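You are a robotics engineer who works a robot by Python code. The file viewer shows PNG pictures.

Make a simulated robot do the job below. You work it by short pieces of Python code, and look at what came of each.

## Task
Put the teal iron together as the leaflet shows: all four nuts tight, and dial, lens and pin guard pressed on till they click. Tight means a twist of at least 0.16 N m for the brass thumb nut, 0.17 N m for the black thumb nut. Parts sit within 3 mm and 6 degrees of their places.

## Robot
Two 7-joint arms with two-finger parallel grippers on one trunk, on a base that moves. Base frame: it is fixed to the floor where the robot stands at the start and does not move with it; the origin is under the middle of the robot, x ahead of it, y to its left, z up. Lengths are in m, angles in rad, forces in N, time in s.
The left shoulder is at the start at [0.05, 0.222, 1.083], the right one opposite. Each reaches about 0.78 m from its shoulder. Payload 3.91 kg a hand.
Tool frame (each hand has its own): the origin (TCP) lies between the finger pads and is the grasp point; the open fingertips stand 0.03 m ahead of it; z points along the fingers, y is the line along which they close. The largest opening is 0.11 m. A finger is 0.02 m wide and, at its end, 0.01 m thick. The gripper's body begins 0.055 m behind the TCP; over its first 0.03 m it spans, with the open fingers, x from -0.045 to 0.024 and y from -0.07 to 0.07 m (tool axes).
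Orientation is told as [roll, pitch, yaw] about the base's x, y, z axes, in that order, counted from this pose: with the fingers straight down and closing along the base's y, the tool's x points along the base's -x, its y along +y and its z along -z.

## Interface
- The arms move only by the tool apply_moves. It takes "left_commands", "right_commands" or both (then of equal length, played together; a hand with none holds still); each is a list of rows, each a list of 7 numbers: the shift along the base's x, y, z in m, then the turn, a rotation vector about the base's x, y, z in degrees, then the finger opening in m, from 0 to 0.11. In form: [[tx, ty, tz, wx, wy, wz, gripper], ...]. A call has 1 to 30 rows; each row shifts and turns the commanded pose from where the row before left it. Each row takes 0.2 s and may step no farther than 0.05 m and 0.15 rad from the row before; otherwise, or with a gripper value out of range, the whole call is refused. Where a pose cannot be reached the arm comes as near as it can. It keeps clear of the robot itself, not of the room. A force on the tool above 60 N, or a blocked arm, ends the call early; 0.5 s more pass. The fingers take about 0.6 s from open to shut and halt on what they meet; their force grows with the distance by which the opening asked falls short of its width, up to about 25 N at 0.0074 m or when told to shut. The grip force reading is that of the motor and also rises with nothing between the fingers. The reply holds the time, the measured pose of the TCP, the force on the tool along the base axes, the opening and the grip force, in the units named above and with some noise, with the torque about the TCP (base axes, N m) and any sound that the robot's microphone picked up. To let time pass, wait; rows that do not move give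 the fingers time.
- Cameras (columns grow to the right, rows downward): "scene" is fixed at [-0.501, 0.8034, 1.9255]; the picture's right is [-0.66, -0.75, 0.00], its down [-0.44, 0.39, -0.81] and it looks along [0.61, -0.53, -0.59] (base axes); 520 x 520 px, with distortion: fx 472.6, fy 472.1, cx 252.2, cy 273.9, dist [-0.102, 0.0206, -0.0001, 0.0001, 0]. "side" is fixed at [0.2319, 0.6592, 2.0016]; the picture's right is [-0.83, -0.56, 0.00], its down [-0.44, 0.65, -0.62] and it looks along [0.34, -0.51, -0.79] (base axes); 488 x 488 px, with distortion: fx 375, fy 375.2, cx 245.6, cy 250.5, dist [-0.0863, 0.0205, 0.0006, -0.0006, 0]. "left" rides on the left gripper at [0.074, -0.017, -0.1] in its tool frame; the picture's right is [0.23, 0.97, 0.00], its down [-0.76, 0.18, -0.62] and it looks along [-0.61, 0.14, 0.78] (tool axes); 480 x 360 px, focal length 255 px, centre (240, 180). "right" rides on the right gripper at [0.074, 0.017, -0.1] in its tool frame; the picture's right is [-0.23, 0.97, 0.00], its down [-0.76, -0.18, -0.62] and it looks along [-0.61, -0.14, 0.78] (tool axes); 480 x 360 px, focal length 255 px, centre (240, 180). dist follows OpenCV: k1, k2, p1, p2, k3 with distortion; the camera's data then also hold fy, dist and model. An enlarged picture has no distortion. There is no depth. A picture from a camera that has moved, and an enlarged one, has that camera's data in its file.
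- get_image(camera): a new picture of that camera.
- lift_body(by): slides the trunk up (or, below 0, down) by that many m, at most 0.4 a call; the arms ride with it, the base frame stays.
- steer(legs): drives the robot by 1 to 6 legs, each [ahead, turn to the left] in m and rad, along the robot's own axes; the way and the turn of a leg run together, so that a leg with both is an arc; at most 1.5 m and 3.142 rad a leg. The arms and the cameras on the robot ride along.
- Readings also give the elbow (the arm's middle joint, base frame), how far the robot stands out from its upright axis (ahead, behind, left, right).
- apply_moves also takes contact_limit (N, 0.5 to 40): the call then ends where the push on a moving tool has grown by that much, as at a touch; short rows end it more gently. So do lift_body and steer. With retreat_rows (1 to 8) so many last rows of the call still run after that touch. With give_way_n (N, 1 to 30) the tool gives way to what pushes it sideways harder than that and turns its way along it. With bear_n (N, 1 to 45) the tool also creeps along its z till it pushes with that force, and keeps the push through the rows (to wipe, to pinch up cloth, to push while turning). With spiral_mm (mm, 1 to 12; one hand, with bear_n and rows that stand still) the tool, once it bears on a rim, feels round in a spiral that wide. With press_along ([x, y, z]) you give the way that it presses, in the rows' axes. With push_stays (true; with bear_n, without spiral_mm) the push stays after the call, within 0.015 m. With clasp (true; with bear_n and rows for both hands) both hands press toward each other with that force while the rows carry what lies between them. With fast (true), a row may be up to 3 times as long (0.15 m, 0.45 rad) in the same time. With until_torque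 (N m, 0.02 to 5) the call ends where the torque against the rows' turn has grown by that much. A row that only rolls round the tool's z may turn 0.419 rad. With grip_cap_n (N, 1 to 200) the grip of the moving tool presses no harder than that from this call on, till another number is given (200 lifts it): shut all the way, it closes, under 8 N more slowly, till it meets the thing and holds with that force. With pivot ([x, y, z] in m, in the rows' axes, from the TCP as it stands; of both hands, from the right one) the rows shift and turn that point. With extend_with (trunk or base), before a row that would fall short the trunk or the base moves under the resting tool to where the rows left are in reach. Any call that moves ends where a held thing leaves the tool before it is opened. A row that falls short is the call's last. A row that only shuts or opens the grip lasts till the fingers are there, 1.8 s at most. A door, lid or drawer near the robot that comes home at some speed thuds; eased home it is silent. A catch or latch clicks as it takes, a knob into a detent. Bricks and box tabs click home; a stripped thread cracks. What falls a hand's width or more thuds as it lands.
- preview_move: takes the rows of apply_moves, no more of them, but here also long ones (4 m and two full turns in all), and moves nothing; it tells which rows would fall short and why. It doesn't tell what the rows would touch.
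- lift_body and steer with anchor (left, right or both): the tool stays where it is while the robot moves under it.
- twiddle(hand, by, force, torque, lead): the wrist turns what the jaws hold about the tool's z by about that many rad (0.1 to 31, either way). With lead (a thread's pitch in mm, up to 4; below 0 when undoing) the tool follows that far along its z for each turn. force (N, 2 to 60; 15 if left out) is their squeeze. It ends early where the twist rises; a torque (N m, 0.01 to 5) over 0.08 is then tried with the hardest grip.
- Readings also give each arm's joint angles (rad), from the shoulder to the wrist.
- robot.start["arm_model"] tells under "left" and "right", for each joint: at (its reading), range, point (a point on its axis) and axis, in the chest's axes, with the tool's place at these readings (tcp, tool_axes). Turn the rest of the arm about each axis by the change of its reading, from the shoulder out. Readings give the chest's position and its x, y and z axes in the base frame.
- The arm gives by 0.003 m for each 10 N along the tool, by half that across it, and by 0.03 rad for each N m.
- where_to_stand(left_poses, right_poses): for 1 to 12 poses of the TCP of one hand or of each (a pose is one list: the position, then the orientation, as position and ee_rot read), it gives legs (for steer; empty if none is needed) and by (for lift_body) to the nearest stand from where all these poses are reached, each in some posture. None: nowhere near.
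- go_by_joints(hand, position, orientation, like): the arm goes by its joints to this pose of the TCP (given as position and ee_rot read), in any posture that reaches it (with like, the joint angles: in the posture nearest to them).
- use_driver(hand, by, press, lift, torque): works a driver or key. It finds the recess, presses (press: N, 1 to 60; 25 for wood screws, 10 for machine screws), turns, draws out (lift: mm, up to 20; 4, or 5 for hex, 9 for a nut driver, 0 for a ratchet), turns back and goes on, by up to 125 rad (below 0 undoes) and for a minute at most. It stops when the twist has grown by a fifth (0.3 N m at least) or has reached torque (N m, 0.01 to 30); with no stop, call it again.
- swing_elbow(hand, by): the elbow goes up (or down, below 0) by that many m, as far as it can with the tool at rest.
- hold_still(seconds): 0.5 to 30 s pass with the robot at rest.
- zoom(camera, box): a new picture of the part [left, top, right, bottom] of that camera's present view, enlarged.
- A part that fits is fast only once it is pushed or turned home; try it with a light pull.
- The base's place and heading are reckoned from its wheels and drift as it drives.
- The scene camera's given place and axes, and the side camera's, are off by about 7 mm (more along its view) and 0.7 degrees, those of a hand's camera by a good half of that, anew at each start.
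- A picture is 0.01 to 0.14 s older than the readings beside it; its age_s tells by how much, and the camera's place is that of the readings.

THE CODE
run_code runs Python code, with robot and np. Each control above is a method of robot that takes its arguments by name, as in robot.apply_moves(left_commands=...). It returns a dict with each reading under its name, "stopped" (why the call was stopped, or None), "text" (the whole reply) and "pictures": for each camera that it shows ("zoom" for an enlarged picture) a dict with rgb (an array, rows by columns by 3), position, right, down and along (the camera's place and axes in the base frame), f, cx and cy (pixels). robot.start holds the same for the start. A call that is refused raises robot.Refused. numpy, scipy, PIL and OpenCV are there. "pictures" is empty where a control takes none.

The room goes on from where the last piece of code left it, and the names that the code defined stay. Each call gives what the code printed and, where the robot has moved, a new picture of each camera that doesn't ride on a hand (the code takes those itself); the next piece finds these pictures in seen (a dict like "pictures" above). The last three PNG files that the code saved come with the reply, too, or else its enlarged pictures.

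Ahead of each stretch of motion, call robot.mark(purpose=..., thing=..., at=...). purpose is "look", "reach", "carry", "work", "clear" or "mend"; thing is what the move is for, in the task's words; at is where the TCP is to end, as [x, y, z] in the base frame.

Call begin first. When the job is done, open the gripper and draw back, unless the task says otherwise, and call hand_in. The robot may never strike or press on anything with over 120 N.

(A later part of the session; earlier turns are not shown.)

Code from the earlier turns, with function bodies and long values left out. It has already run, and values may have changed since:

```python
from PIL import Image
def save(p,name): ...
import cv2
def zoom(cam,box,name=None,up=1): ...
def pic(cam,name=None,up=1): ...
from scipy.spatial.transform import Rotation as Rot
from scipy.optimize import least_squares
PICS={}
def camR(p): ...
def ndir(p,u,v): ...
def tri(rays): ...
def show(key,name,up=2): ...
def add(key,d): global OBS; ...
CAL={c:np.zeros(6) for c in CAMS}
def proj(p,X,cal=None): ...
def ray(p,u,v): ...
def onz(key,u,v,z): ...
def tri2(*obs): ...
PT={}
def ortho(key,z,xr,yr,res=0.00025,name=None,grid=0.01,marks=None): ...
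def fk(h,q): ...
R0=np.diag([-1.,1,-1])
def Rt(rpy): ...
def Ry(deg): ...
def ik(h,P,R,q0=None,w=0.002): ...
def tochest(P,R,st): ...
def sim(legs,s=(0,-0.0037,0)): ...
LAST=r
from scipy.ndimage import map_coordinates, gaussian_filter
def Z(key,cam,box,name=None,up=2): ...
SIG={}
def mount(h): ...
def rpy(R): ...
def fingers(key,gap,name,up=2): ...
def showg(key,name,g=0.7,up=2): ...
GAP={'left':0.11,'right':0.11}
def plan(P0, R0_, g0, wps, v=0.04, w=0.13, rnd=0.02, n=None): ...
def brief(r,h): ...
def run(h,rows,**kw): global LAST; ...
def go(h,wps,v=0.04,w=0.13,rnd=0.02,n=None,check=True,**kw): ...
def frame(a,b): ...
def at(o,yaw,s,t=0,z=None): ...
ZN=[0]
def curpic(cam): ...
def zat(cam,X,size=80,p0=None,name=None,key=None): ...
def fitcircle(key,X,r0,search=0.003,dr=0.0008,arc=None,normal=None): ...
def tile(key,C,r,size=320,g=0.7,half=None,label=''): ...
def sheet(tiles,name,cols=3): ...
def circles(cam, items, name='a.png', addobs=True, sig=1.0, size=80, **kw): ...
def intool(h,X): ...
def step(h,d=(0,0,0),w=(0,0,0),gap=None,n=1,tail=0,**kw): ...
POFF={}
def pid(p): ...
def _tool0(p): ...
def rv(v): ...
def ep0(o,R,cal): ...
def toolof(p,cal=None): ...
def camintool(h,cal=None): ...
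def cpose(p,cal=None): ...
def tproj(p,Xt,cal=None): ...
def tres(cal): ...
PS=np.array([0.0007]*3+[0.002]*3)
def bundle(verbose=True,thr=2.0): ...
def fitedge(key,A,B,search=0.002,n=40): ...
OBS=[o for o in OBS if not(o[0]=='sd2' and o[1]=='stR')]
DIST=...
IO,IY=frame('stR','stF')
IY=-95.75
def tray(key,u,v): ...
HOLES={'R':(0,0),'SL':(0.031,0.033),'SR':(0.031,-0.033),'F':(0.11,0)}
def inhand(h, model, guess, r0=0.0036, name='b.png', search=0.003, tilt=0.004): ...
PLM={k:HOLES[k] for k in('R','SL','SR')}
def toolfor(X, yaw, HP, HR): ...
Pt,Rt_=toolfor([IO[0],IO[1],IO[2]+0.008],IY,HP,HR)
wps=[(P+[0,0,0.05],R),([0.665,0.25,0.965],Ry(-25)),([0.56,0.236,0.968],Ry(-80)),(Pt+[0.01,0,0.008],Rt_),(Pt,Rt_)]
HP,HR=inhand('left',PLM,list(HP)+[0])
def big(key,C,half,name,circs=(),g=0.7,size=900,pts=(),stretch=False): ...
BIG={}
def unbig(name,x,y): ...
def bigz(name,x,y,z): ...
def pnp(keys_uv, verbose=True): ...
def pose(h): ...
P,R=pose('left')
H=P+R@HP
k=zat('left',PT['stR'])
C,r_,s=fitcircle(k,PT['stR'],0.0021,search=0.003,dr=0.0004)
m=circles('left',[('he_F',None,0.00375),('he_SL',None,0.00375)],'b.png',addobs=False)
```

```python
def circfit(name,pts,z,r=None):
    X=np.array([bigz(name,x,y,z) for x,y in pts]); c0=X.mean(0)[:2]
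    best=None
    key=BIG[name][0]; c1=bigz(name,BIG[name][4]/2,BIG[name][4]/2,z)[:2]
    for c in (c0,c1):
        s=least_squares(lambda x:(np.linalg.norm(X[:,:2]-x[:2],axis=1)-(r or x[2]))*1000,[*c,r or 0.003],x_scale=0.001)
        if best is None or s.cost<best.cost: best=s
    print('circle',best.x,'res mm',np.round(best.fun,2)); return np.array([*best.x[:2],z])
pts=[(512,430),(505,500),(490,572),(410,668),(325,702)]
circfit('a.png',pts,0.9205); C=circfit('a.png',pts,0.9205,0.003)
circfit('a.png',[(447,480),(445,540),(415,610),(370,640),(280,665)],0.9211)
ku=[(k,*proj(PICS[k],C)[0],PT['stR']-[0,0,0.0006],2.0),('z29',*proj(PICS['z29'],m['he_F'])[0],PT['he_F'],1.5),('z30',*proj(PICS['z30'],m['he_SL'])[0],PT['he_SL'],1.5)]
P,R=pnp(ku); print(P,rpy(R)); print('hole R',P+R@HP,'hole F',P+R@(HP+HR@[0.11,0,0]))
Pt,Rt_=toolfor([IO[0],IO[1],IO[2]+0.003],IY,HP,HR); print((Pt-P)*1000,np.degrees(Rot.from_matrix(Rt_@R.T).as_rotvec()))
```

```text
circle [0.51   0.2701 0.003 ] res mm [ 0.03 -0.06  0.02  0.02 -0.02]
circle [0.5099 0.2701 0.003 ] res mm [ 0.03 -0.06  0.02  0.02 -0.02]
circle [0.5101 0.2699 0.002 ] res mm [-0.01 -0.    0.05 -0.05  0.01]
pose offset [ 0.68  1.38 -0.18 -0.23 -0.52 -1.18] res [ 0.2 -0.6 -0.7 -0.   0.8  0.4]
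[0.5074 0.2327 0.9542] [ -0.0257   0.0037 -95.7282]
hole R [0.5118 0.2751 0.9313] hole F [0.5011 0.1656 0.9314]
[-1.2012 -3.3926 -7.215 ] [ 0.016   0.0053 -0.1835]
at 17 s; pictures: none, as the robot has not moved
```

```python
d=Pt-P; w=np.degrees(Rot.from_matrix(Rt_@R.T).as_rotvec())
rows=[[d[0]*0.6,d[1]*0.6,-0.002,*w,0.09],[d[0]*0.4,d[1]*0.4,-0.002,0,0,0,0.09],[0,0,-0.002,0,0,0,0.09],[0,0,-0.003,0,0,0,0.09]]+[[0,0,-0.004,0,0,0,0.09]]*4
r=run('left',[[float(x) for x in q] for q in rows],contact_limit=4)
P,R=pose('left'); k=zat('left',P+R@HP); big(k,P+R@HP,0.012,'a.png',stretch=True)
```

```text
left t 18.4 P [0.5047 0.2264 0.9466] rpy [ -0.08   0.08 -96.2 ] read [0.5029, 0.2274, 0.9462] F [0.0, 1.7, -2.1] T [0.02, 0.05, 0.03] gap 0.1005 14.0 stopped: stopped in row 5 (left hand): the force on the tool changed by as much as was asked; the commanded pose now lies on the row's line, as far along as the tool got
    ["left joints allow a turn about the tool's z of: [2.967, -3.665]", "stopped in row 5 (left hand): the force on the tool changed by as much as was asked; the commanded pose now lies on the row's line, as far along as the tool got"]
at 18 s; pictures: scene, side, a.png
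```

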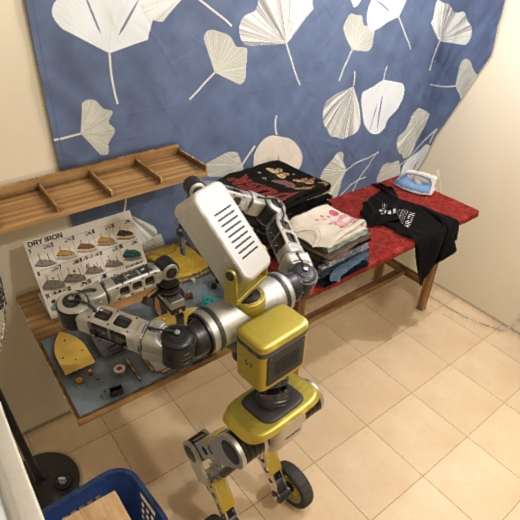

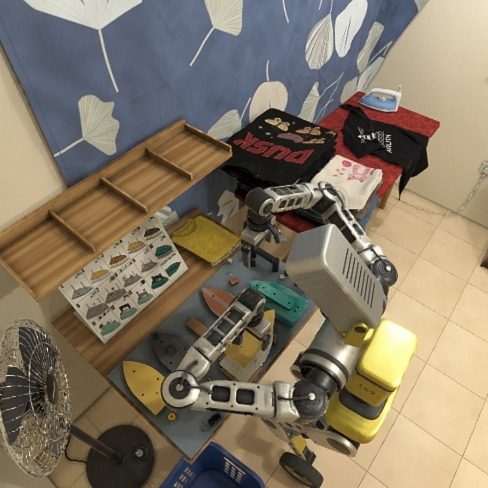

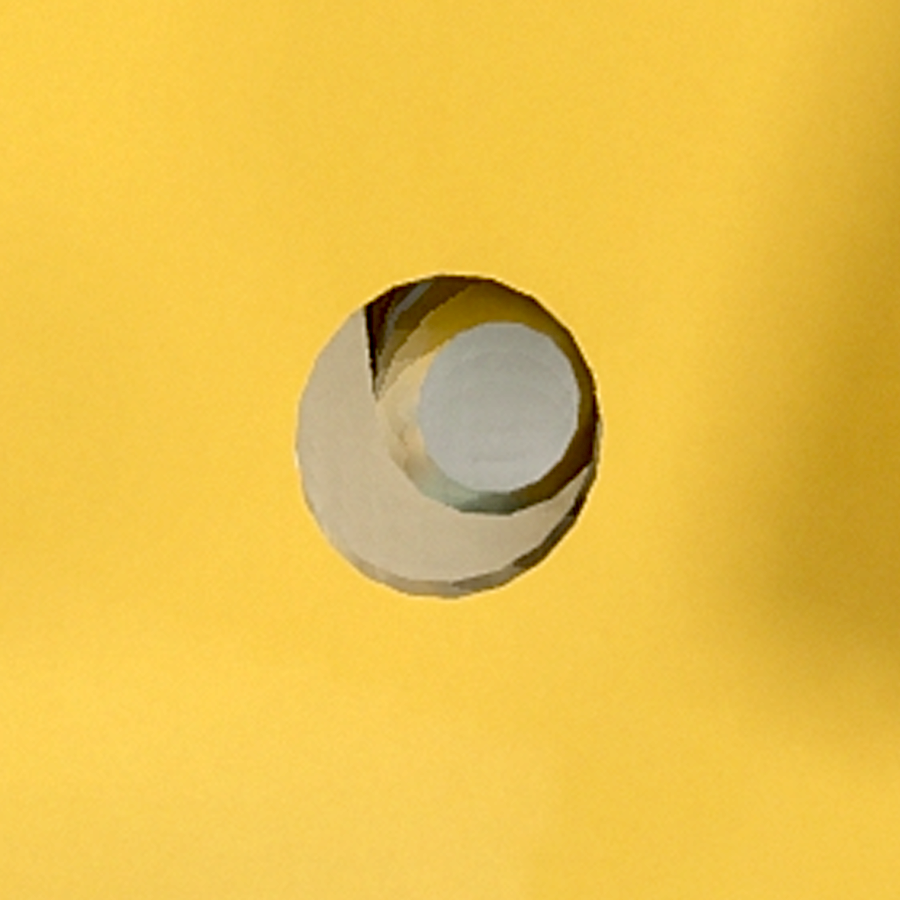

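```python
def tipfit(h,X,name=None,r0=0.002,search=0.003):
    k=zat(h,X); C,r_,s=fitcircle(k,X,r0,search=search,dr=0.00012)
    if name: big(k,C,0.008,name,[(C,r_),(C-[0,0,0.001],0.003)],stretch=True,size=500)
    print('tip',C,'r %.2f score %.1f'%(r_*1000,s)); return (k,*proj(PICS[k],C)[0],np.array(X),2.0)
def marks(h,names,name='b.png',r0=0.00375):
    n0=ZN[0]; m=circles(h,[(n,None,r0) for n in names],name,addobs=False,dr=0.0003)
    return [('z%d'%(n0+1+i),*proj(PICS['z%d'%(n0+1+i)],m[n])[0],PT[n],1.5) for i,n in enumerate(names)]
HP2,HR2=inhand('left',PLM,list(HP)+[0],name='c.png')
P,R=pnp([tipfit('left',PT['stR'],'a.png')]+marks('left',['he_F','he_SL'])); print(P,rpy(R))
print('hole R',(P+R@HP2-PT['stR'])*1000,'hole F',(P+R@(HP2+HR2@[0.11,0,0])-PT['stF'])*1000)
```

```text
in hand [42.76  0.04 22.83] psi/tilt deg [-0.24 -0.09 -0.13] res [ 0.2  1.2  0.6 -0.9 -0.8 -0.5 -0.4 -0.6]
tip [0.5107 0.2692 0.9211] r 2.02 score 6.8
he_F [0.741  0.118  0.8089] d mm [ 0.67 -2.16] dia 7.38 score 9.4 z36
he_SL [0.6649 0.1592 0.8094] d mm [-0.06 -1.93] dia 7.41 score 8.3 z37
pose offset [ 0.04  2.19 -0.41 -0.47 -0.19 -1.21] res [ 0.  -0.9 -0.7 -0.3  0.7  0.7]
[0.5047 0.2286 0.9462] [ -0.0645   0.0514 -96.266 ]
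hole R [-1.2781 -0.5213  2.2524] hole F [-1.8419 -0.4429  2.4048]
at 18 s; pictures: c.png, a.png, b.png
```

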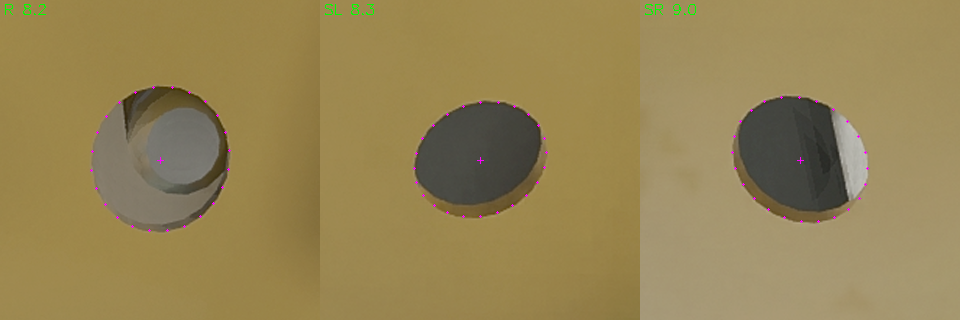

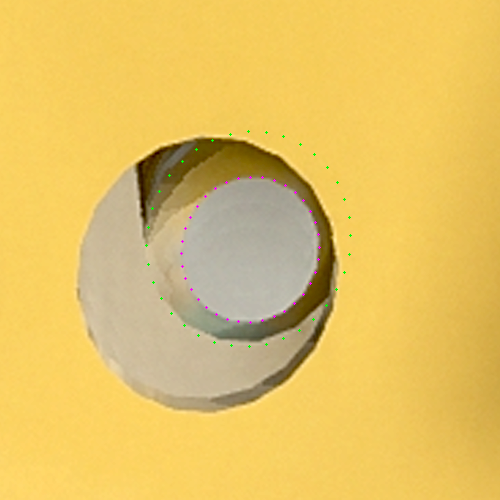

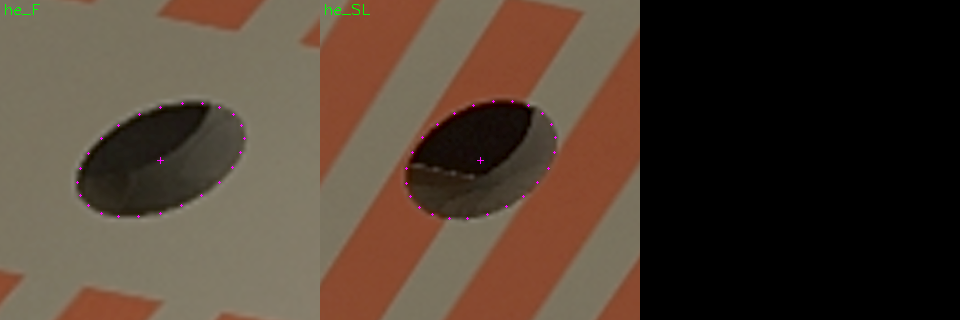

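```python
rows=[[0.0015,0.0006,0.0005,0,0,0.3,0.09],[0,0,0,0,0,0,0.09],[0,0,-0.003,0,0,0,0.09]]+[[0,0,-0.004,0,0,0,0.09]]*3
r=run('left',rows,contact_limit=4)
P,R=pose('left'); k=zat('left',P+R@HP); big(k,P+R@HP,0.02,'a.png',stretch=True,size=600)
```

```text
left t 20.1 P [0.507  0.2261 0.9337] rpy [ -0.06  -0.03 -95.69] read [0.5059, 0.2284, 0.9318] F [-0.1, 0.6, -0.4] T [0.0, 0.01, 0.01] gap 0.1005 14.7 stopped: None
    ["left joints allow a turn about the tool's z of: [2.967, -2.967]"]
at 20 s; pictures: scene, side, a.png
```

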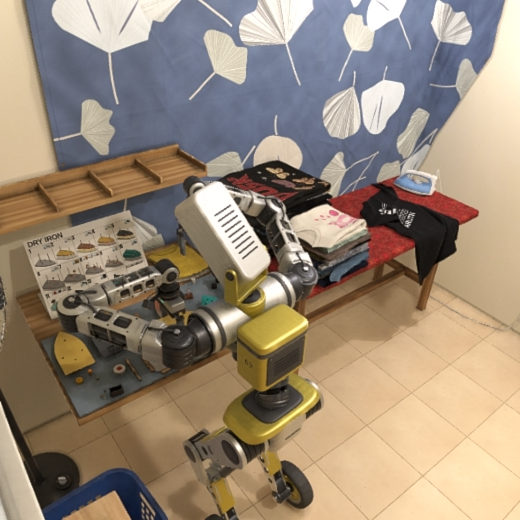

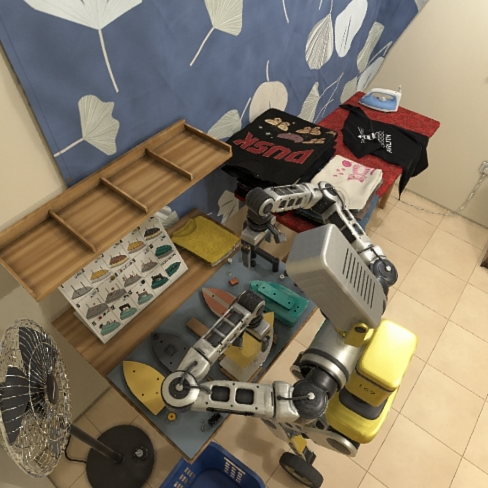

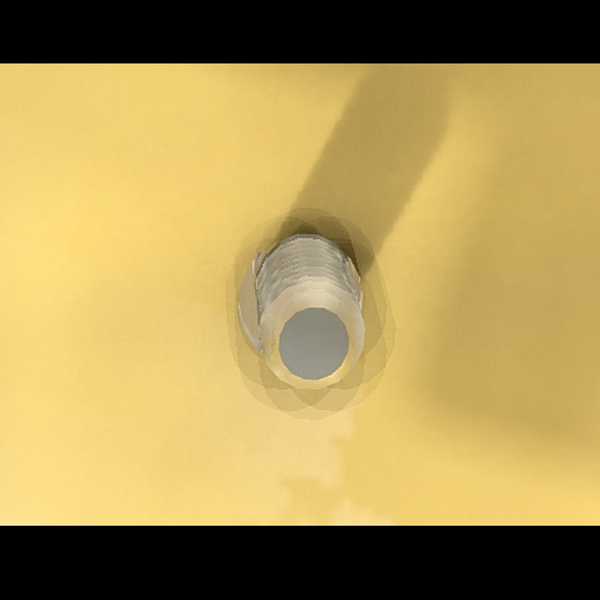

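```python
rows=[[0.0004,0,-0.01,0,0,0,0.09]]+[[0,0,-0.015,0,0,0,0.09]]*5+[[0,0,-0.005,0,0,0,0.09]]*2+[[0,0,-0.002,0,0,0,0.09]]*6
r=run('left',rows,contact_limit=5)
Z('L5','left',[0,0,480,360]); showg('L5','a.png')
```

```text
left t 25.4 P [0.505  0.2265 0.8318] rpy [ -0.05  -0.08 -95.73] read [0.5063, 0.2276, 0.8323] F [-0.1, -0.8, 0.6] T [-0.04, -0.04, 0.01] gap 0.1005 14.5 stopped: stopped in row 13 (left hand): the force on the tool changed by as much as was asked; the commanded pose now lies on the row's line, as far along as the tool got
    ["left joints allow a turn about the tool's z of: [2.967, -2.967]", "stopped in row 13 (left hand): the force on the tool changed by as much as was asked; the commanded pose now lies on the row's line, as far along as the tool got"]
at 25 s; pictures: scene, side, a.png
```

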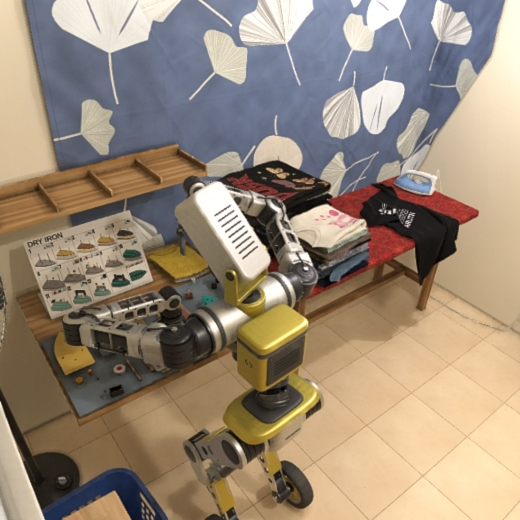

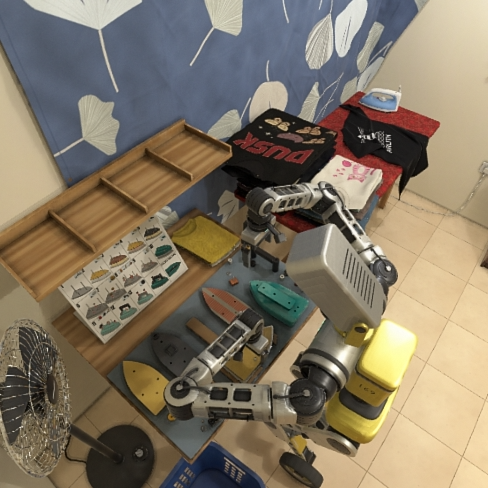

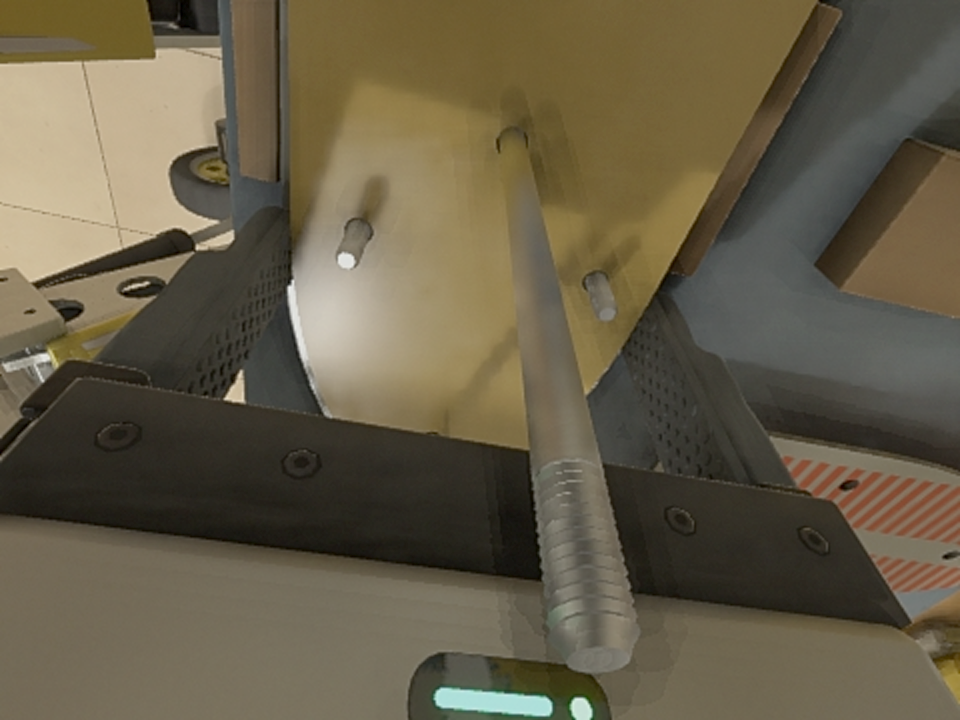

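```python
def keep(ku,names):
    for q,n in zip(ku,names): OBS.append((q[0],n,q[1],q[2])); SIG[q[0]]=q[4]
ku=[tipfit('left',PT['stSfar'],'a.png'),tipfit('left',PT['stSnear'],'b.png')]
ku+=marks('left',['he_SL'],'c.png')
keep(ku,['stSfar','stSnear','he_SL'])
P,R=pnp(ku); print(P,rpy(R))
def go2(wl,wr,v=0.035,w=0.12,rnd=0.015,tail=2,pl=None,pr=None,**kw):
    global LAST
    rows={}
    for h,wp,st in(('left',wl,pl),('right',wr,pr)):
        P,R=st or pose(h); rows[h]=plan(P,R,GAP[h],wp,v,w,rnd)
    N=max(len(x) for x in rows.values())+tail
    for h in rows: rows[h]+=[[0,0,0,0,0,0,rows[h][-1][6]]]*(N-len(rows[h]))
    pv=robot.preview_move(left_commands=rows['left'][:30],right_commands=rows['right'][:30])
    if 'every row is in reach' not in pv['text']: print('PREVIEW',pv['text']); return None
    for i in range(0,N,30):
        r=robot.apply_moves(left_commands=rows['left'][i:i+30],right_commands=rows['right'][i:i+30],**kw); LAST=r
        if r['stopped']: break
    for h in rows: GAP[h]=rows[h][-1][6]; brief(r,h)
    return r
def go(h,wps,v=0.035,w=0.12,rnd=0.015,n=None,tail=2,st=None,pre=(),post=(),**kw):
    P,R=st or pose(h); g=pre[-1][6] if len(pre) else GAP[h]
    rows=list(pre)+plan(P,R,g,wps,v,w,rnd,n); rows+=[[0,0,0,0,0,0,rows[-1][6]]]*tail+list(post)
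    if len(rows)>4:
        pv=robot.preview_move(**{h+'_commands':rows[:30]})
        if 'every row is in reach' not in pv['text']: print('PREVIEW',pv['text']); return None
    return run(h,rows,**kw)
def mark(p,t,a): robot.mark(purpose=p,thing=t,at=[round(float(x),4) for x in a])
mark('clear','first yellow sheet',P+[0,0,0.13])
r=run('left',[[0,0,0.0005,0,0,0,0.108],[0,0,0,0,0,0,0.11]])
Z('L6','left',[0,0,480,360]); showg('L6','c.png')
```

```text
tip [0.5398 0.2344 0.8247] r 2.00 score 6.0
tip [0.4734 0.2409 0.8247] r 2.01 score 14.3
he_SL [0.6624 0.1603 0.8094] d mm [-2.55 -0.9 ] dia 7.39 score 7.9 z41
pose offset [ 1.33  2.7  -0.5  -3.23 -5.77 -2.61] res [-0.9 -1.8  1.1 -0.8  0.3  2.1]
[0.5064 0.2292 0.8313] [  0.2991  -0.2351 -95.8781]
left t 26.0 P [0.506  0.2272 0.8326] rpy [ -0.1   -0.01 -95.67] read [0.5053, 0.2258, 0.8332] F [0.2, 0.0, -0.1] T [0.0, 0.01, -0.01] gap 0.1075 0.2 stopped: None
    ["left joints allow a turn about the tool's z of: [2.967, -2.967]"]
at 26 s; pictures: scene, side, a.png, b.png, c.png
```

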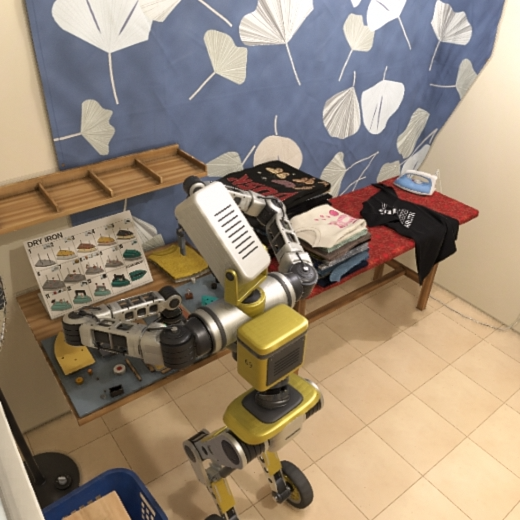

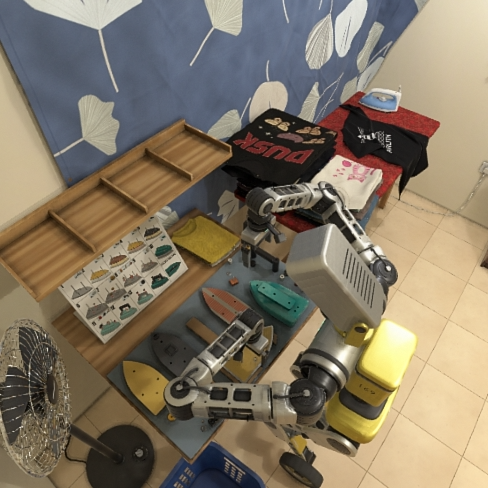

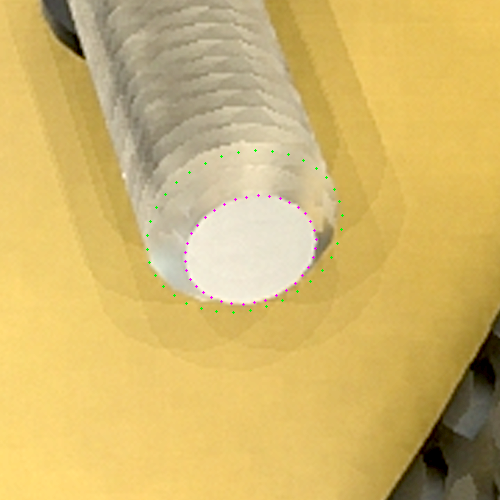

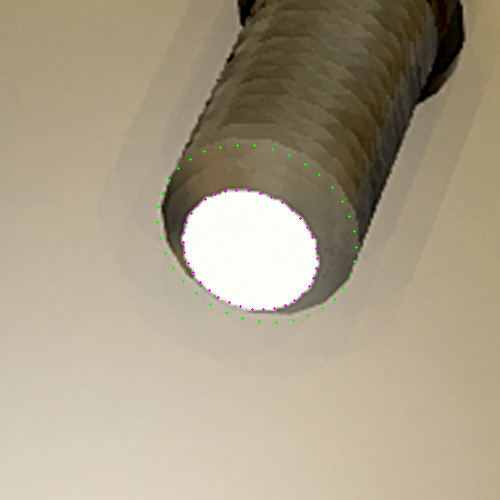

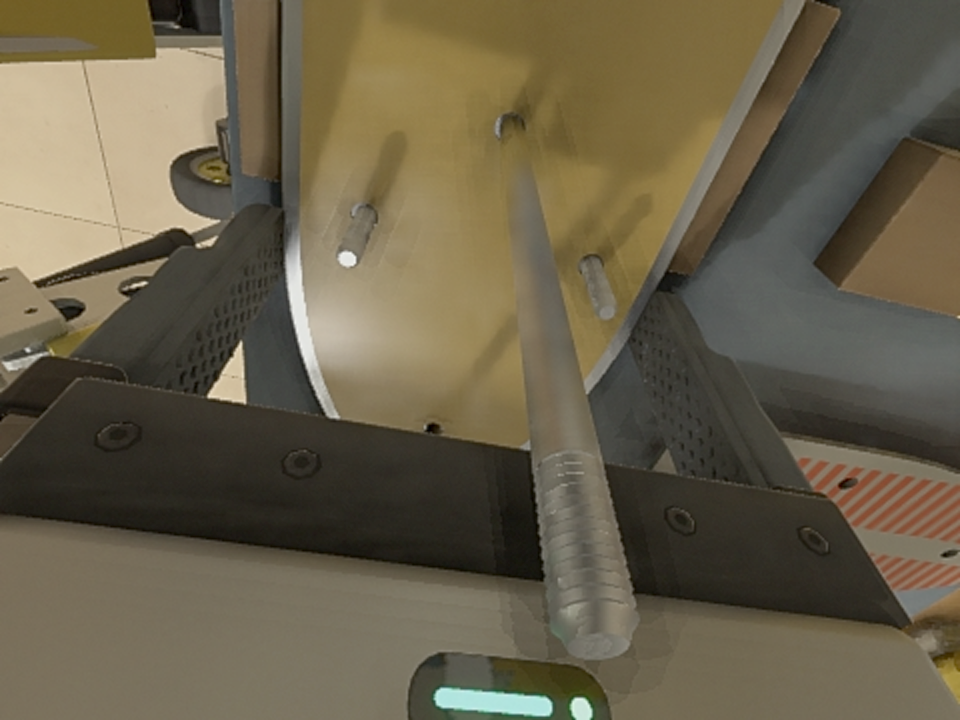

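```python
def refit(key,n,r0,dr=0.0003,sig=1.5,search=0.003):
    C,r_,s=fitcircle(key,PT[n],r0,search=search,dr=dr); u,v=proj(PICS[key],C)[0]; OBS.append((key,n,u,v)); SIG[key]=sig; print(key,n,(C-PT[n])*1000,r_*2000,s)
refit('z29','he_F',0.00375);refit('z30','he_SL',0.00375);refit('z35','stR',0.002,0.0001,2.0);refit('z36','he_F',0.00375);refit('z37','he_SL',0.00375)
ku=[tipfit('left',PT['stSfar'],search=0.004),tipfit('left',PT['stSnear'],search=0.004)]+marks('left',['he_SL'],'c.png'); keep(ku,['stSfar','stSnear','he_SL'])
k=zat('left',PT['stR']); big(k,PT['stR'],0.008,'a.png',[(PT['stR'],0.002)],stretch=True,size=600)
bundle()
for n in ['stF','stR','stSfar','stSnear','he_R','he_F','he_SL']: print(n,PT[n])
```

```text
z29 he_F [0.2263 0.0192 0.    ] 7.355104604302597 9.637010996805904
z30 he_SL [-0.2818  0.1007  0.    ] 7.373708193941292 8.407180484724348
z35 stR [ 0.0196 -0.1385  0.    ] 4.023453623879672 6.770251470016634
z36 he_F [ 0.2826 -0.0676  0.    ] 7.382824518986577 9.408634353921578
z37 he_SL [-0.3161  0.2135  0.    ] 7.397740610952995 8.346538807116113
tip [0.5409 0.2352 0.8247] r 2.00 score 7.0
tip [0.4745 0.2415 0.8247] r 2.01 score 14.7
he_SL [0.6631 0.1614 0.8094] d mm [-1.77  0.28] dia 7.38 score 7.8 z44
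scene [ 0.35 -6.01 -1.36  5.05 19.12 -2.23] sd [3.25 3.31 1.74 1.93 2.04 1.72]
side [ 0.52  0.77 -0.05  5.5  -1.43  3.35] sd [2.58 2.46 1.41 1.88 2.06 1.8 ]
left [ 2.15  1.4  -3.89 -3.88  3.95 -6.07] sd [0.24 0.35 0.82 1.67 1.52 1.36]
right [-4.08  1.94  0.69 -5.7   1.83  4.21] sd [0.25 0.37 0.82 1.99 1.63 1.36]
T0 [-1.7045  2.1901 -0.648 ] TP [  9.4615  30.0451   0.6419  23.2563 -63.7517  25.2483  46.0119] tool res 1.6
side [] rms 0.57  []
scene [] rms 0.61  []
left [0.36  0.185 1.222] rms 0.63 [-0.4 -0.3 -0.2  0.8  1.3 -0.6] []
right [ 0.319 -0.071  1.214] rms 0.78 [ 0.4  0.3  0.3  1.7  1.5 -0.1] []
left [0.57  0.319 1.222] rms 0.63 [-0.1 -0.7  0.3 -1.6 -0.2  1.4] []
right [0.524 0.062 1.214] rms 0.56 [ 0.6 -0.2  0.1 -1.4 -2.1  0.7] []
left [0.61  0.242 0.985] rms 0.26 [-0.5  0.1  0.2 -0.4  0.2  0. ] []
left [0.612 0.248 0.932] rms 0.49 [ 0.4 -0.2 -0.8  0.4 -0.6  0.6] []
left [0.611 0.245 0.931] rms 0.06 [-0.1 -0.3  0.4  0.1  0.1 -0.4] []
left [0.495 0.302 0.932] rms 0.30 [ 0.7  0.8  0.  -0.6 -1.3 -0.5] []
left [0.497 0.307 1.055] rms 0.28 [-0.   0.  -0.1  0.1  0.2 -0.3] []
left [0.496 0.302 1.047] rms 0.18 [-0.4  0.4 -0.4  0.6  0.9  0.3] []
left [0.496 0.302 0.933] rms 0.53 [-0.4  0.1  0.1 -1.  -2.  -1.3] []
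stF [0.4991 0.1612 0.923 ]
stR [0.5099 0.2707 0.923 ]
stSfar [0.5399 0.2367 0.8271]
stSnear [0.4743 0.2432 0.8271]
he_R [0.6303 0.1309 0.8104]
he_F [0.7398 0.12   0.8104]
he_SL [0.6646 0.1605 0.81  ]
at 26 s; pictures: c.png, a.png
```

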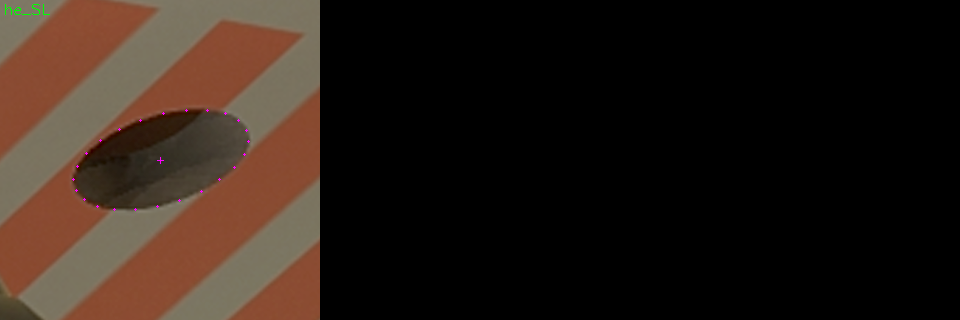

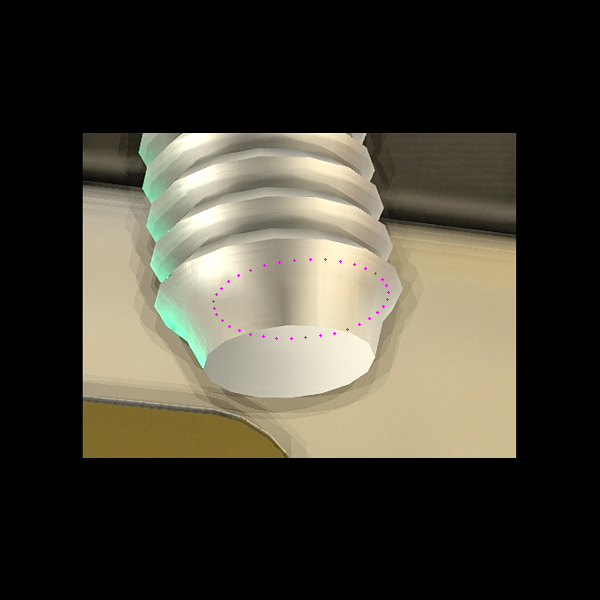

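```python
k,u,v=unbig('a.png',291,360.5); OBS.append((k,'stR',u,v)); SIG[k]=3.0
bundle(False)
print(CAL['left']*1000,CAL['TP']*1000)
for n in ['stF','stR','stSfar','stSnear','he_R','he_F','mB_R','pl_R','w1','w2']: print(n,PT[n])
print('touch pose',toolof(PICS['z39'])[0],'now',pose('left')[0])
IO,IY=frame('stR','stF'); print(IY,frame('stSnear','stSfar')[1])
for z in (0.801,0.802,0.803,0.804):
    a=fitedge('L6',at(IO,IY,0.0,0.05,z),at(IO,IY,0.03,0.05,z),0.002); b=fitedge('L6',at(IO,IY,0.0,-0.05,z),at(IO,IY,0.03,-0.05,z),0.002); print(z,a,b,100+a[1]-b[1])
```

```text
[ 2.1319  1.4272 -3.8633 -3.6677  4.0478 -6.0295] [  9.46    30.0452   0.6344  23.2345 -63.742   25.2461  46.0078]
stF [0.4991 0.1612 0.923 ]
stR [0.51   0.2707 0.923 ]
stSfar [0.5399 0.2367 0.8271]
stSnear [0.4742 0.2432 0.8271]
he_R [0.6303 0.1309 0.8104]
he_F [0.7398 0.12   0.8104]
mB_R [0.6733 0.5074 0.8095]
pl_R [0.6645 0.3785 0.8157]
w1 [0.49   0.5069 0.7934]
w2 [ 0.7577 -0.0051  0.7911]
touch pose [0.5057 0.2273 0.8318] now [0.5056 0.2273 0.8327]
-95.66909762099165 -5.656182046561589
0.801 (np.float64(-95.08226707241701), np.float64(1.2296916596275391), 0.016814041561855172) (np.float64(-95.79597391575308), np.float64(-1.1055667716198996), 0.037619661960662194) 102.33525843124744
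0.802 (np.float64(-95.04986039535294), np.float64(0.7434959749092135), 0.018738128104008274) (np.float64(-95.80515632636173), np.float64(-0.8416619822949497), 0.06016468877021282) 101.58515795720416
0.803 (np.float64(-95.03174261375815), np.float64(0.2503925297410182), 0.015517873564618354) (np.float64(-95.82919897619806), np.float64(-0.5773916083705808), 0.059633482815849216) 100.8277841381116
0.804 (np.float64(-95.06273727084947), np.float64(-0.2363214992813306), 0.020059791118243867) (np.float64(-95.76494673540795), np.float64(-0.31967226862059317), 0.0674594034433699) 100.08335076933926
at 26 s; pictures: none, as the robot has not moved
```

```python
P,R=pose('left'); o,yaw=frame('he_R','he_F'); G=at(o,yaw,0.041,0,0.834); print(G,yaw)
mark('reach','heater plate',G)
wl=[(P+[0,0,0.135],R),([0.58,0.20,0.975],Ry(-60)),(G+[-0.01,0.005,0.08],Ry(yaw)),(G+[0,0,0.022],Ry(yaw))]
wr=[([0.69,-0.075,0.99],Ry(0))]
r=go2(wl,wr)
ku=marks('left',['he_R','he_SL','he_SR','he_F'],'b.png'); keep(ku,['he_R','he_SL','he_SR','he_F'])
P,R=pnp(ku); print(P,rpy(R),'err',(P-G-[0,0,0.022])*1000)
Z('R2','right',[0,0,480,360]); showg('R2','a.png')
```

```text
[0.6711 0.1268 0.834 ] -5.7232846216684194
left t 30.6 P [0.6724 0.1261 0.8552] rpy [-0.02 -0.17 -5.93] read [0.6703, 0.1276, 0.8552] F [0.1, 0.1, 0.1] T [0.01, -0.03, -0.05] gap 0.1075 0.1 stopped: None
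    ["left joints allow a turn about the tool's z of: [4.014, -1.92]", "right joints allow a turn about the tool's z of: [2.269, -3.665]"]
right t 30.6 P [ 0.6903 -0.0756  0.9895] rpy [-0.25 -0.08 -0.09] read [0.6907, -0.0761, 0.989] F [-0.1, -0.5, 0.1] T [-0.01, 0.02, 0.03] gap 0.1101 0.1 stopped: None
    ["left joints allow a turn about the tool's z of: [4.014, -1.92]", "right joints allow a turn about the tool's z of: [2.269, -3.665]"]
he_R [0.6311 0.1309 0.8104] d mm [ 0.73 -0.04] dia 7.45 score 9.5 z46
he_SL [0.6653 0.1606 0.81  ] d mm [0.7  0.11] dia 7.47 score 7.7 z47
he_SR [0.6585 0.0951 0.8103] d mm [0.73 0.21] dia 7.45 score 8.2 z48
he_F [0.7403 0.12   0.8104] d mm [0.45 0.01] dia 7.45 score 8.3 z49
pose offset [-0.78 -0.08  0.21 -0.16 -0.07 -0.16] res [ 0.7  0.1 -0.5 -0.2 -0.6 -0.4  0.4  0.4]
[0.6716 0.126  0.8554] [-0.0307 -0.171  -5.9418] err [ 0.4601 -0.8303 -0.5796]
at 31 s; pictures: scene, side, b.png, a.png
```

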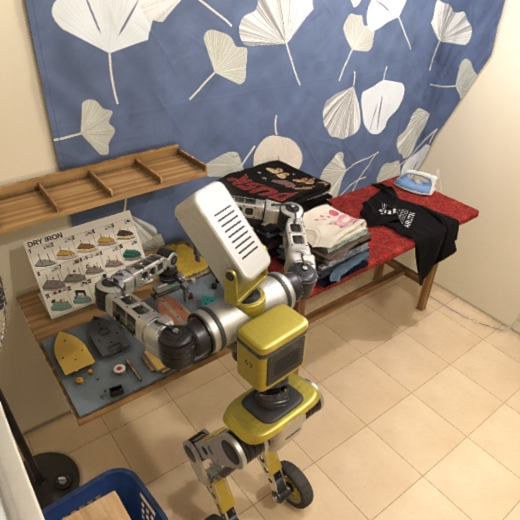

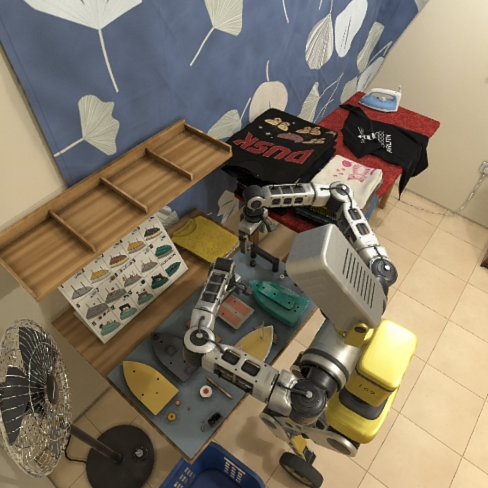

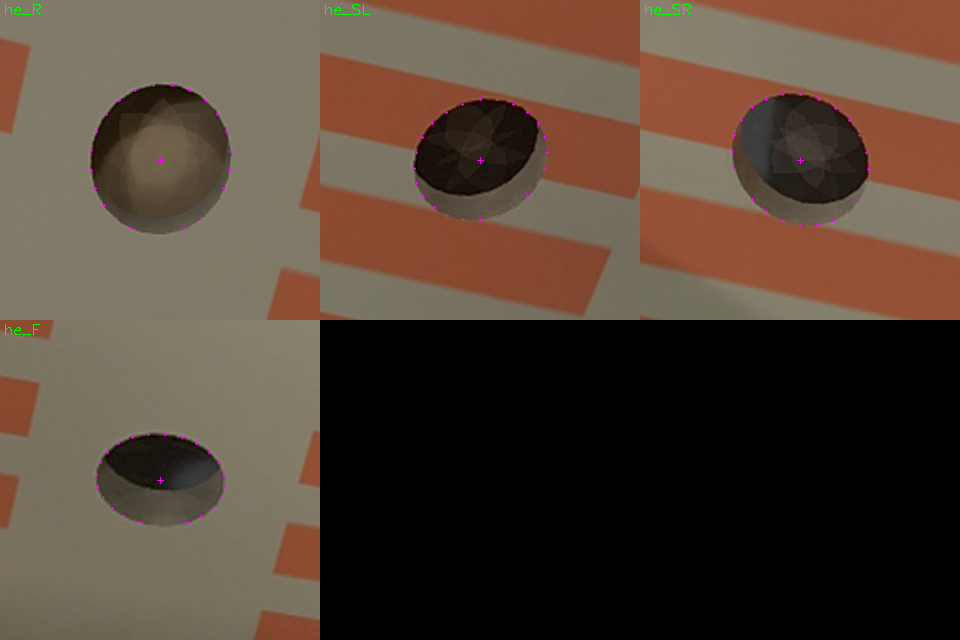

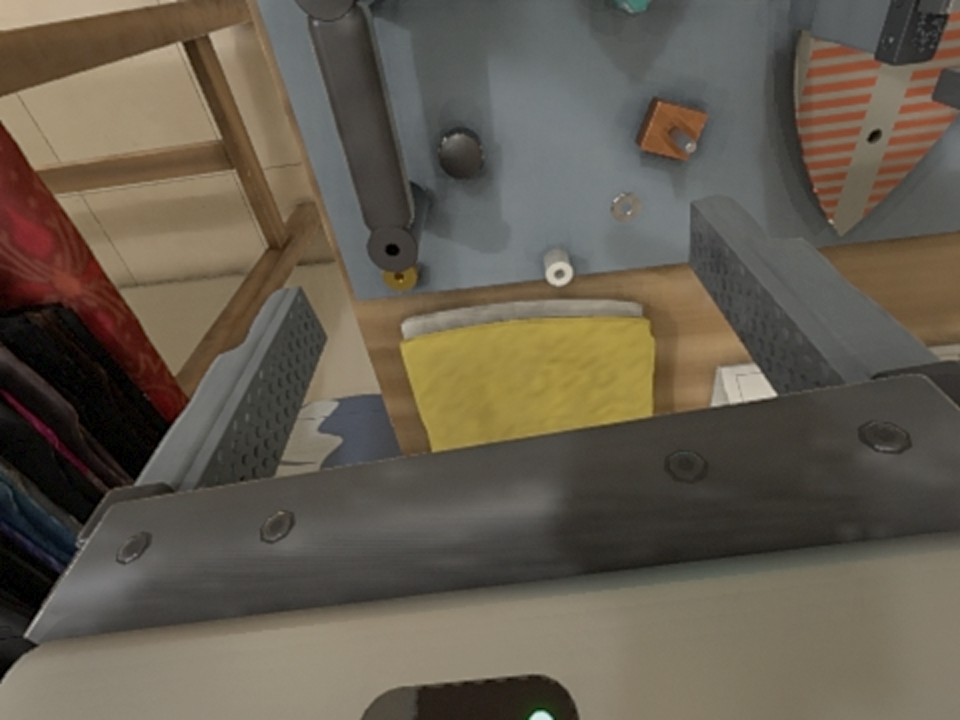

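```python
m=circles('right',[('he_F',None,0.00375),('w2',None,0.009),('sp1',None,0.0078),('h_far',None,0.0037),('th_top',None,0.002),('nut2',[0.7635,-0.148,0.8025],0.011,dict(arc=(-100,100)))],'a.png',sig=1.5)
r=go('left',[(G+[0,0,0.012],Ry(yaw)),(G,)],v=0.012,tail=1,st=(P,R),post=[[0,0,0,0,0,0,0.09]]*2)
HP,HR=inhand('left',PLM,(0.041,0,0.0236,0),r0=0.00375)
```

```text
he_F [0.7391 0.1204 0.8104] d mm [-0.73  0.43] dia 7.41 score 9.5 z50
w2 [ 0.7575 -0.0041  0.7911] d mm [-0.15  1.06] dia 18.10 score 6.8 z51
sp1 [ 0.7829 -0.0504  0.8093] d mm [-0.44  0.45] dia 16.14 score 11.1 z52
h_far [ 0.7234 -0.1329  0.8539] d mm [-0.87  0.49] dia 7.52 score 6.7 z53
th_top [0.715  0.0204 0.8315] d mm [-0.44  0.95] dia 4.32 score 8.4 z54
nut2 [ 0.765  -0.1502  0.8025] d mm [ 1.46 -2.22] dia 22.11 score 6.3 z55
left t 32.2 P [0.6722 0.1277 0.834 ] rpy [-0.   -0.05 -5.41] read [0.6703, 0.1289, 0.8341] F [-0.6, -0.1, 0.4] T [0.05, -0.01, -0.01] gap 0.1007 15.1 stopped: None
    ["left joints allow a turn about the tool's z of: [4.014, -1.92]"]
in hand [41.25  0.3  23.5 ] psi/tilt deg [ 0.44 -0.02 -0.01] res [ 0.1  0.  -0.  -0.1 -0.1  0.  -0.1 -0. ]
at 32 s; pictures: scene, side, a.png, b.png
```

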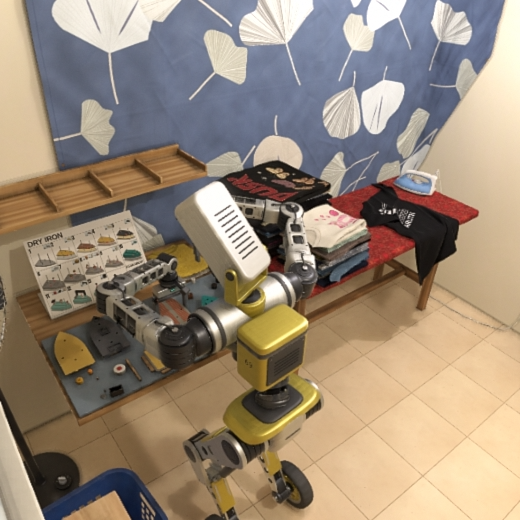

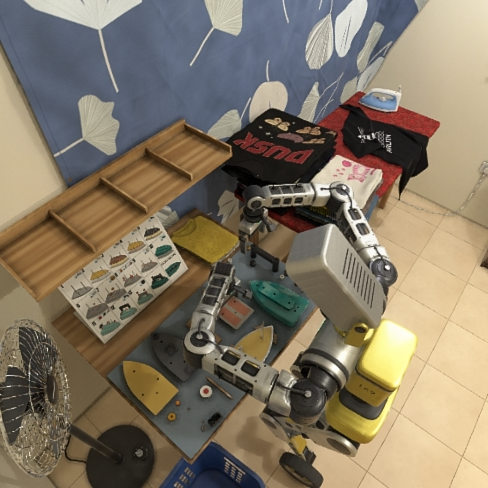

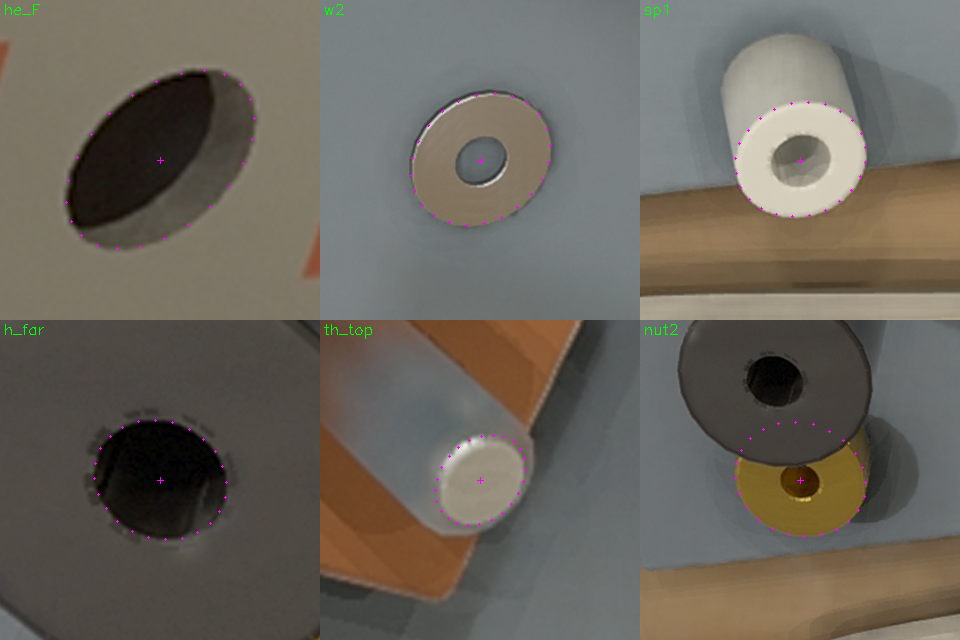

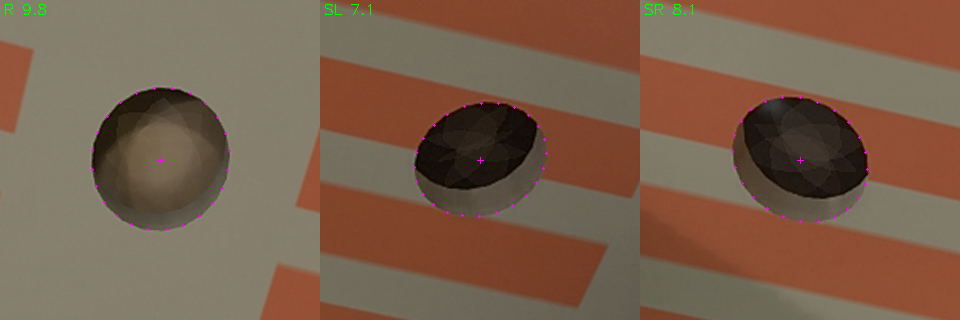

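```python
CMD={h:pose(h) for h in('left','right')}
def blend(h,P,R,a):
    Pc,Rc=CMD[h]; CMD[h]=(Pc+a*(P-Pc),rv(a*Rot.from_matrix(R@Rc.T).as_rotvec())@Rc)
def after(h,rows,r):
    Pc,Rc=CMD[h]
    for q in rows: Pc=Pc+np.array(q[:3]); Rc=rv(np.radians(q[3:6]))@Rc
    CMD[h]=(Pc,Rc); P,R=pose(h)
    if r['stopped'] or np.linalg.norm(P-Pc)>0.008: CMD[h]=(P,R)
    else:
        print('   true-cmd mm',np.round((P-Pc)*1000,1),np.round(np.degrees(Rot.from_matrix(R@Rc.T).as_rotvec()),2)); blend(h,P,R,0.25)
    GAP[h]=rows[-1][6]
def brief(r,h):
    P,R=pose(h)
    print(h,'t',r['time_s'],'P',P,'rpy',np.round(rpy(R),2),'read',r[h+'_position'],'F',r[h+'_force'],'T',r[h+'_torque'],'gap',r[h+'_finger_gap'],r[h+'_grasp_force'],'stopped:',r['stopped'])
    extra=[l for l in r['text'].split('\n') if not l.startswith(('left_','right_','time_s','trunk travel','robot x','stands out','chest','stopped in','left joints allow','right joints allow'))]
    if extra: print('   ',extra)
def run(h,rows,**kw):
    global LAST
    rows=[[float(x) for x in q] for q in rows]
    for i in range(0,len(rows),30):
        r=robot.apply_moves(**{h+'_commands':rows[i:i+30]},**kw); LAST=r
        if r['stopped']: break
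    brief(r,h); after(h,rows,r); return r
def go2(wl,wr,v=0.035,w=0.12,rnd=0.015,tail=2,pre=None,**kw):
    global LAST
    rows={}
    for h,wp in(('left',wl),('right',wr)):
        P,R=CMD[h]; pr=list((pre or {}).get(h,[])); rows[h]=pr+plan(P,R,pr[-1][6] if pr else GAP[h],wp,v,w,rnd)
    N=max(len(x) for x in rows.values())+tail
    for h in rows: rows[h]+=[[0,0,0,0,0,0,rows[h][-1][6]]]*(N-len(rows[h]))
    pv=robot.preview_move(left_commands=rows['left'][:30],right_commands=rows['right'][:30])
    if 'every row is in reach' not in pv['text']: print('PREVIEW',pv['text']); raise Exception('preview')
    for i in range(0,N,30):
        r=robot.apply_moves(left_commands=rows['left'][i:i+30],right_commands=rows['right'][i:i+30],**kw); LAST=r
        if r['stopped']: break
    for h in rows: brief(r,h); after(h,rows[h],r)
    return r
def go(h,wps,v=0.035,w=0.12,rnd=0.015,n=None,tail=2,st=None,pre=(),post=(),**kw):
    if st is not None: CMD[h]=st
    P,R=CMD[h]; g=pre[-1][6] if len(pre) else GAP[h]
    rows=list(pre)+plan(P,R,g,wps,v,w,rnd,n); rows+=[[0,0,0,0,0,0,rows[-1][6]]]*tail+list(post)
    if len(rows)>4:
        pv=robot.preview_move(**{h+'_commands':rows[:30]})
        if 'every row is in reach' not in pv['text']: print('PREVIEW',pv['text']); raise Exception('preview')
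    return run(h,rows,**kw)
CMD['left']=(G+np.array([0,0.0008,0.0003]),Ry(yaw+0.25))
def hovercheck(thick,extra=()):
    global HP,HR
    HP,HR=inhand('left',PLM,list(HP)+[0],r0=0.00375,name='b.png')
    P,R=pnp([tipfit('left',PT['stR'],'a.png')]+list(extra)); print(P,rpy(R))
    eR=P+R@HP-PT['stR']; eF=P+R@(HP+HR@[0.11,0,0])-PT['stF']; print('hole R',eR*1000,'hole F',eF*1000,'true-cmd',(P-CMD['left'][0])*1000,rpy(R)-rpy(CMD['left'][1]))
    return P,R
Pt,Rt_=toolfor([IO[0],IO[1],IO[2]+0.007],IY,HP,HR); print(Pt,rpy(Rt_))
P,R=CMD['left']
mark('carry','heater plate',[Pt[0],Pt[1],0.832])
wps=[(P+[0,0,0.05],R),([0.655,0.14,0.968],Ry(-22)),([0.55,0.205,0.97],Ry(-80)),(Pt+[0.003,-0.002,0.010],Rt_),(Pt,Rt_)]
r=go('left',wps,v=0.03,w=0.12,rnd=0.012,tail=3)
P,R=hovercheck(0.003)
Z('L7','left',[0,0,480,360]); showg('L7','c.png')
```

```text
[0.506  0.2296 0.9535] [ -0.0217   0.0053 -95.2267]
left t 36.5 P [0.5057 0.2288 0.9545] rpy [  0.05   0.13 -95.13] read [0.5045, 0.229, 0.9545] F [-0.3, 0.5, -2.0] T [0.0, 0.0, -0.01] gap 0.1007 15.4 stopped: None
   true-cmd mm [-0.2 -0.9  1.1] [ 0.12 -0.08  0.1 ]
in hand [41.23  0.31 23.56] psi/tilt deg [ 0.45 -0.02 -0.  ] res [ 0.1 -0.  -0.1 -0.1 -0.   0.1 -0.1 -0. ]
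tip [0.5095 0.2692 0.923 ] r 2.22 score 5.5
pose offset [ 0.48  1.33 -0.31  0.24 -0.11 -0.12] res [ 0.2 -0.4]
[0.5062 0.2301 0.9542] [  0.0538   0.1424 -95.1354]
hole R [0.2164 0.5023 7.8259] hole F [0.3842 0.4865 7.5535] true-cmd [0.3015 0.6751 0.5144] [0.0579 0.1064 0.0668]
at 37 s; pictures: scene, side, b.png, a.png, c.png
```

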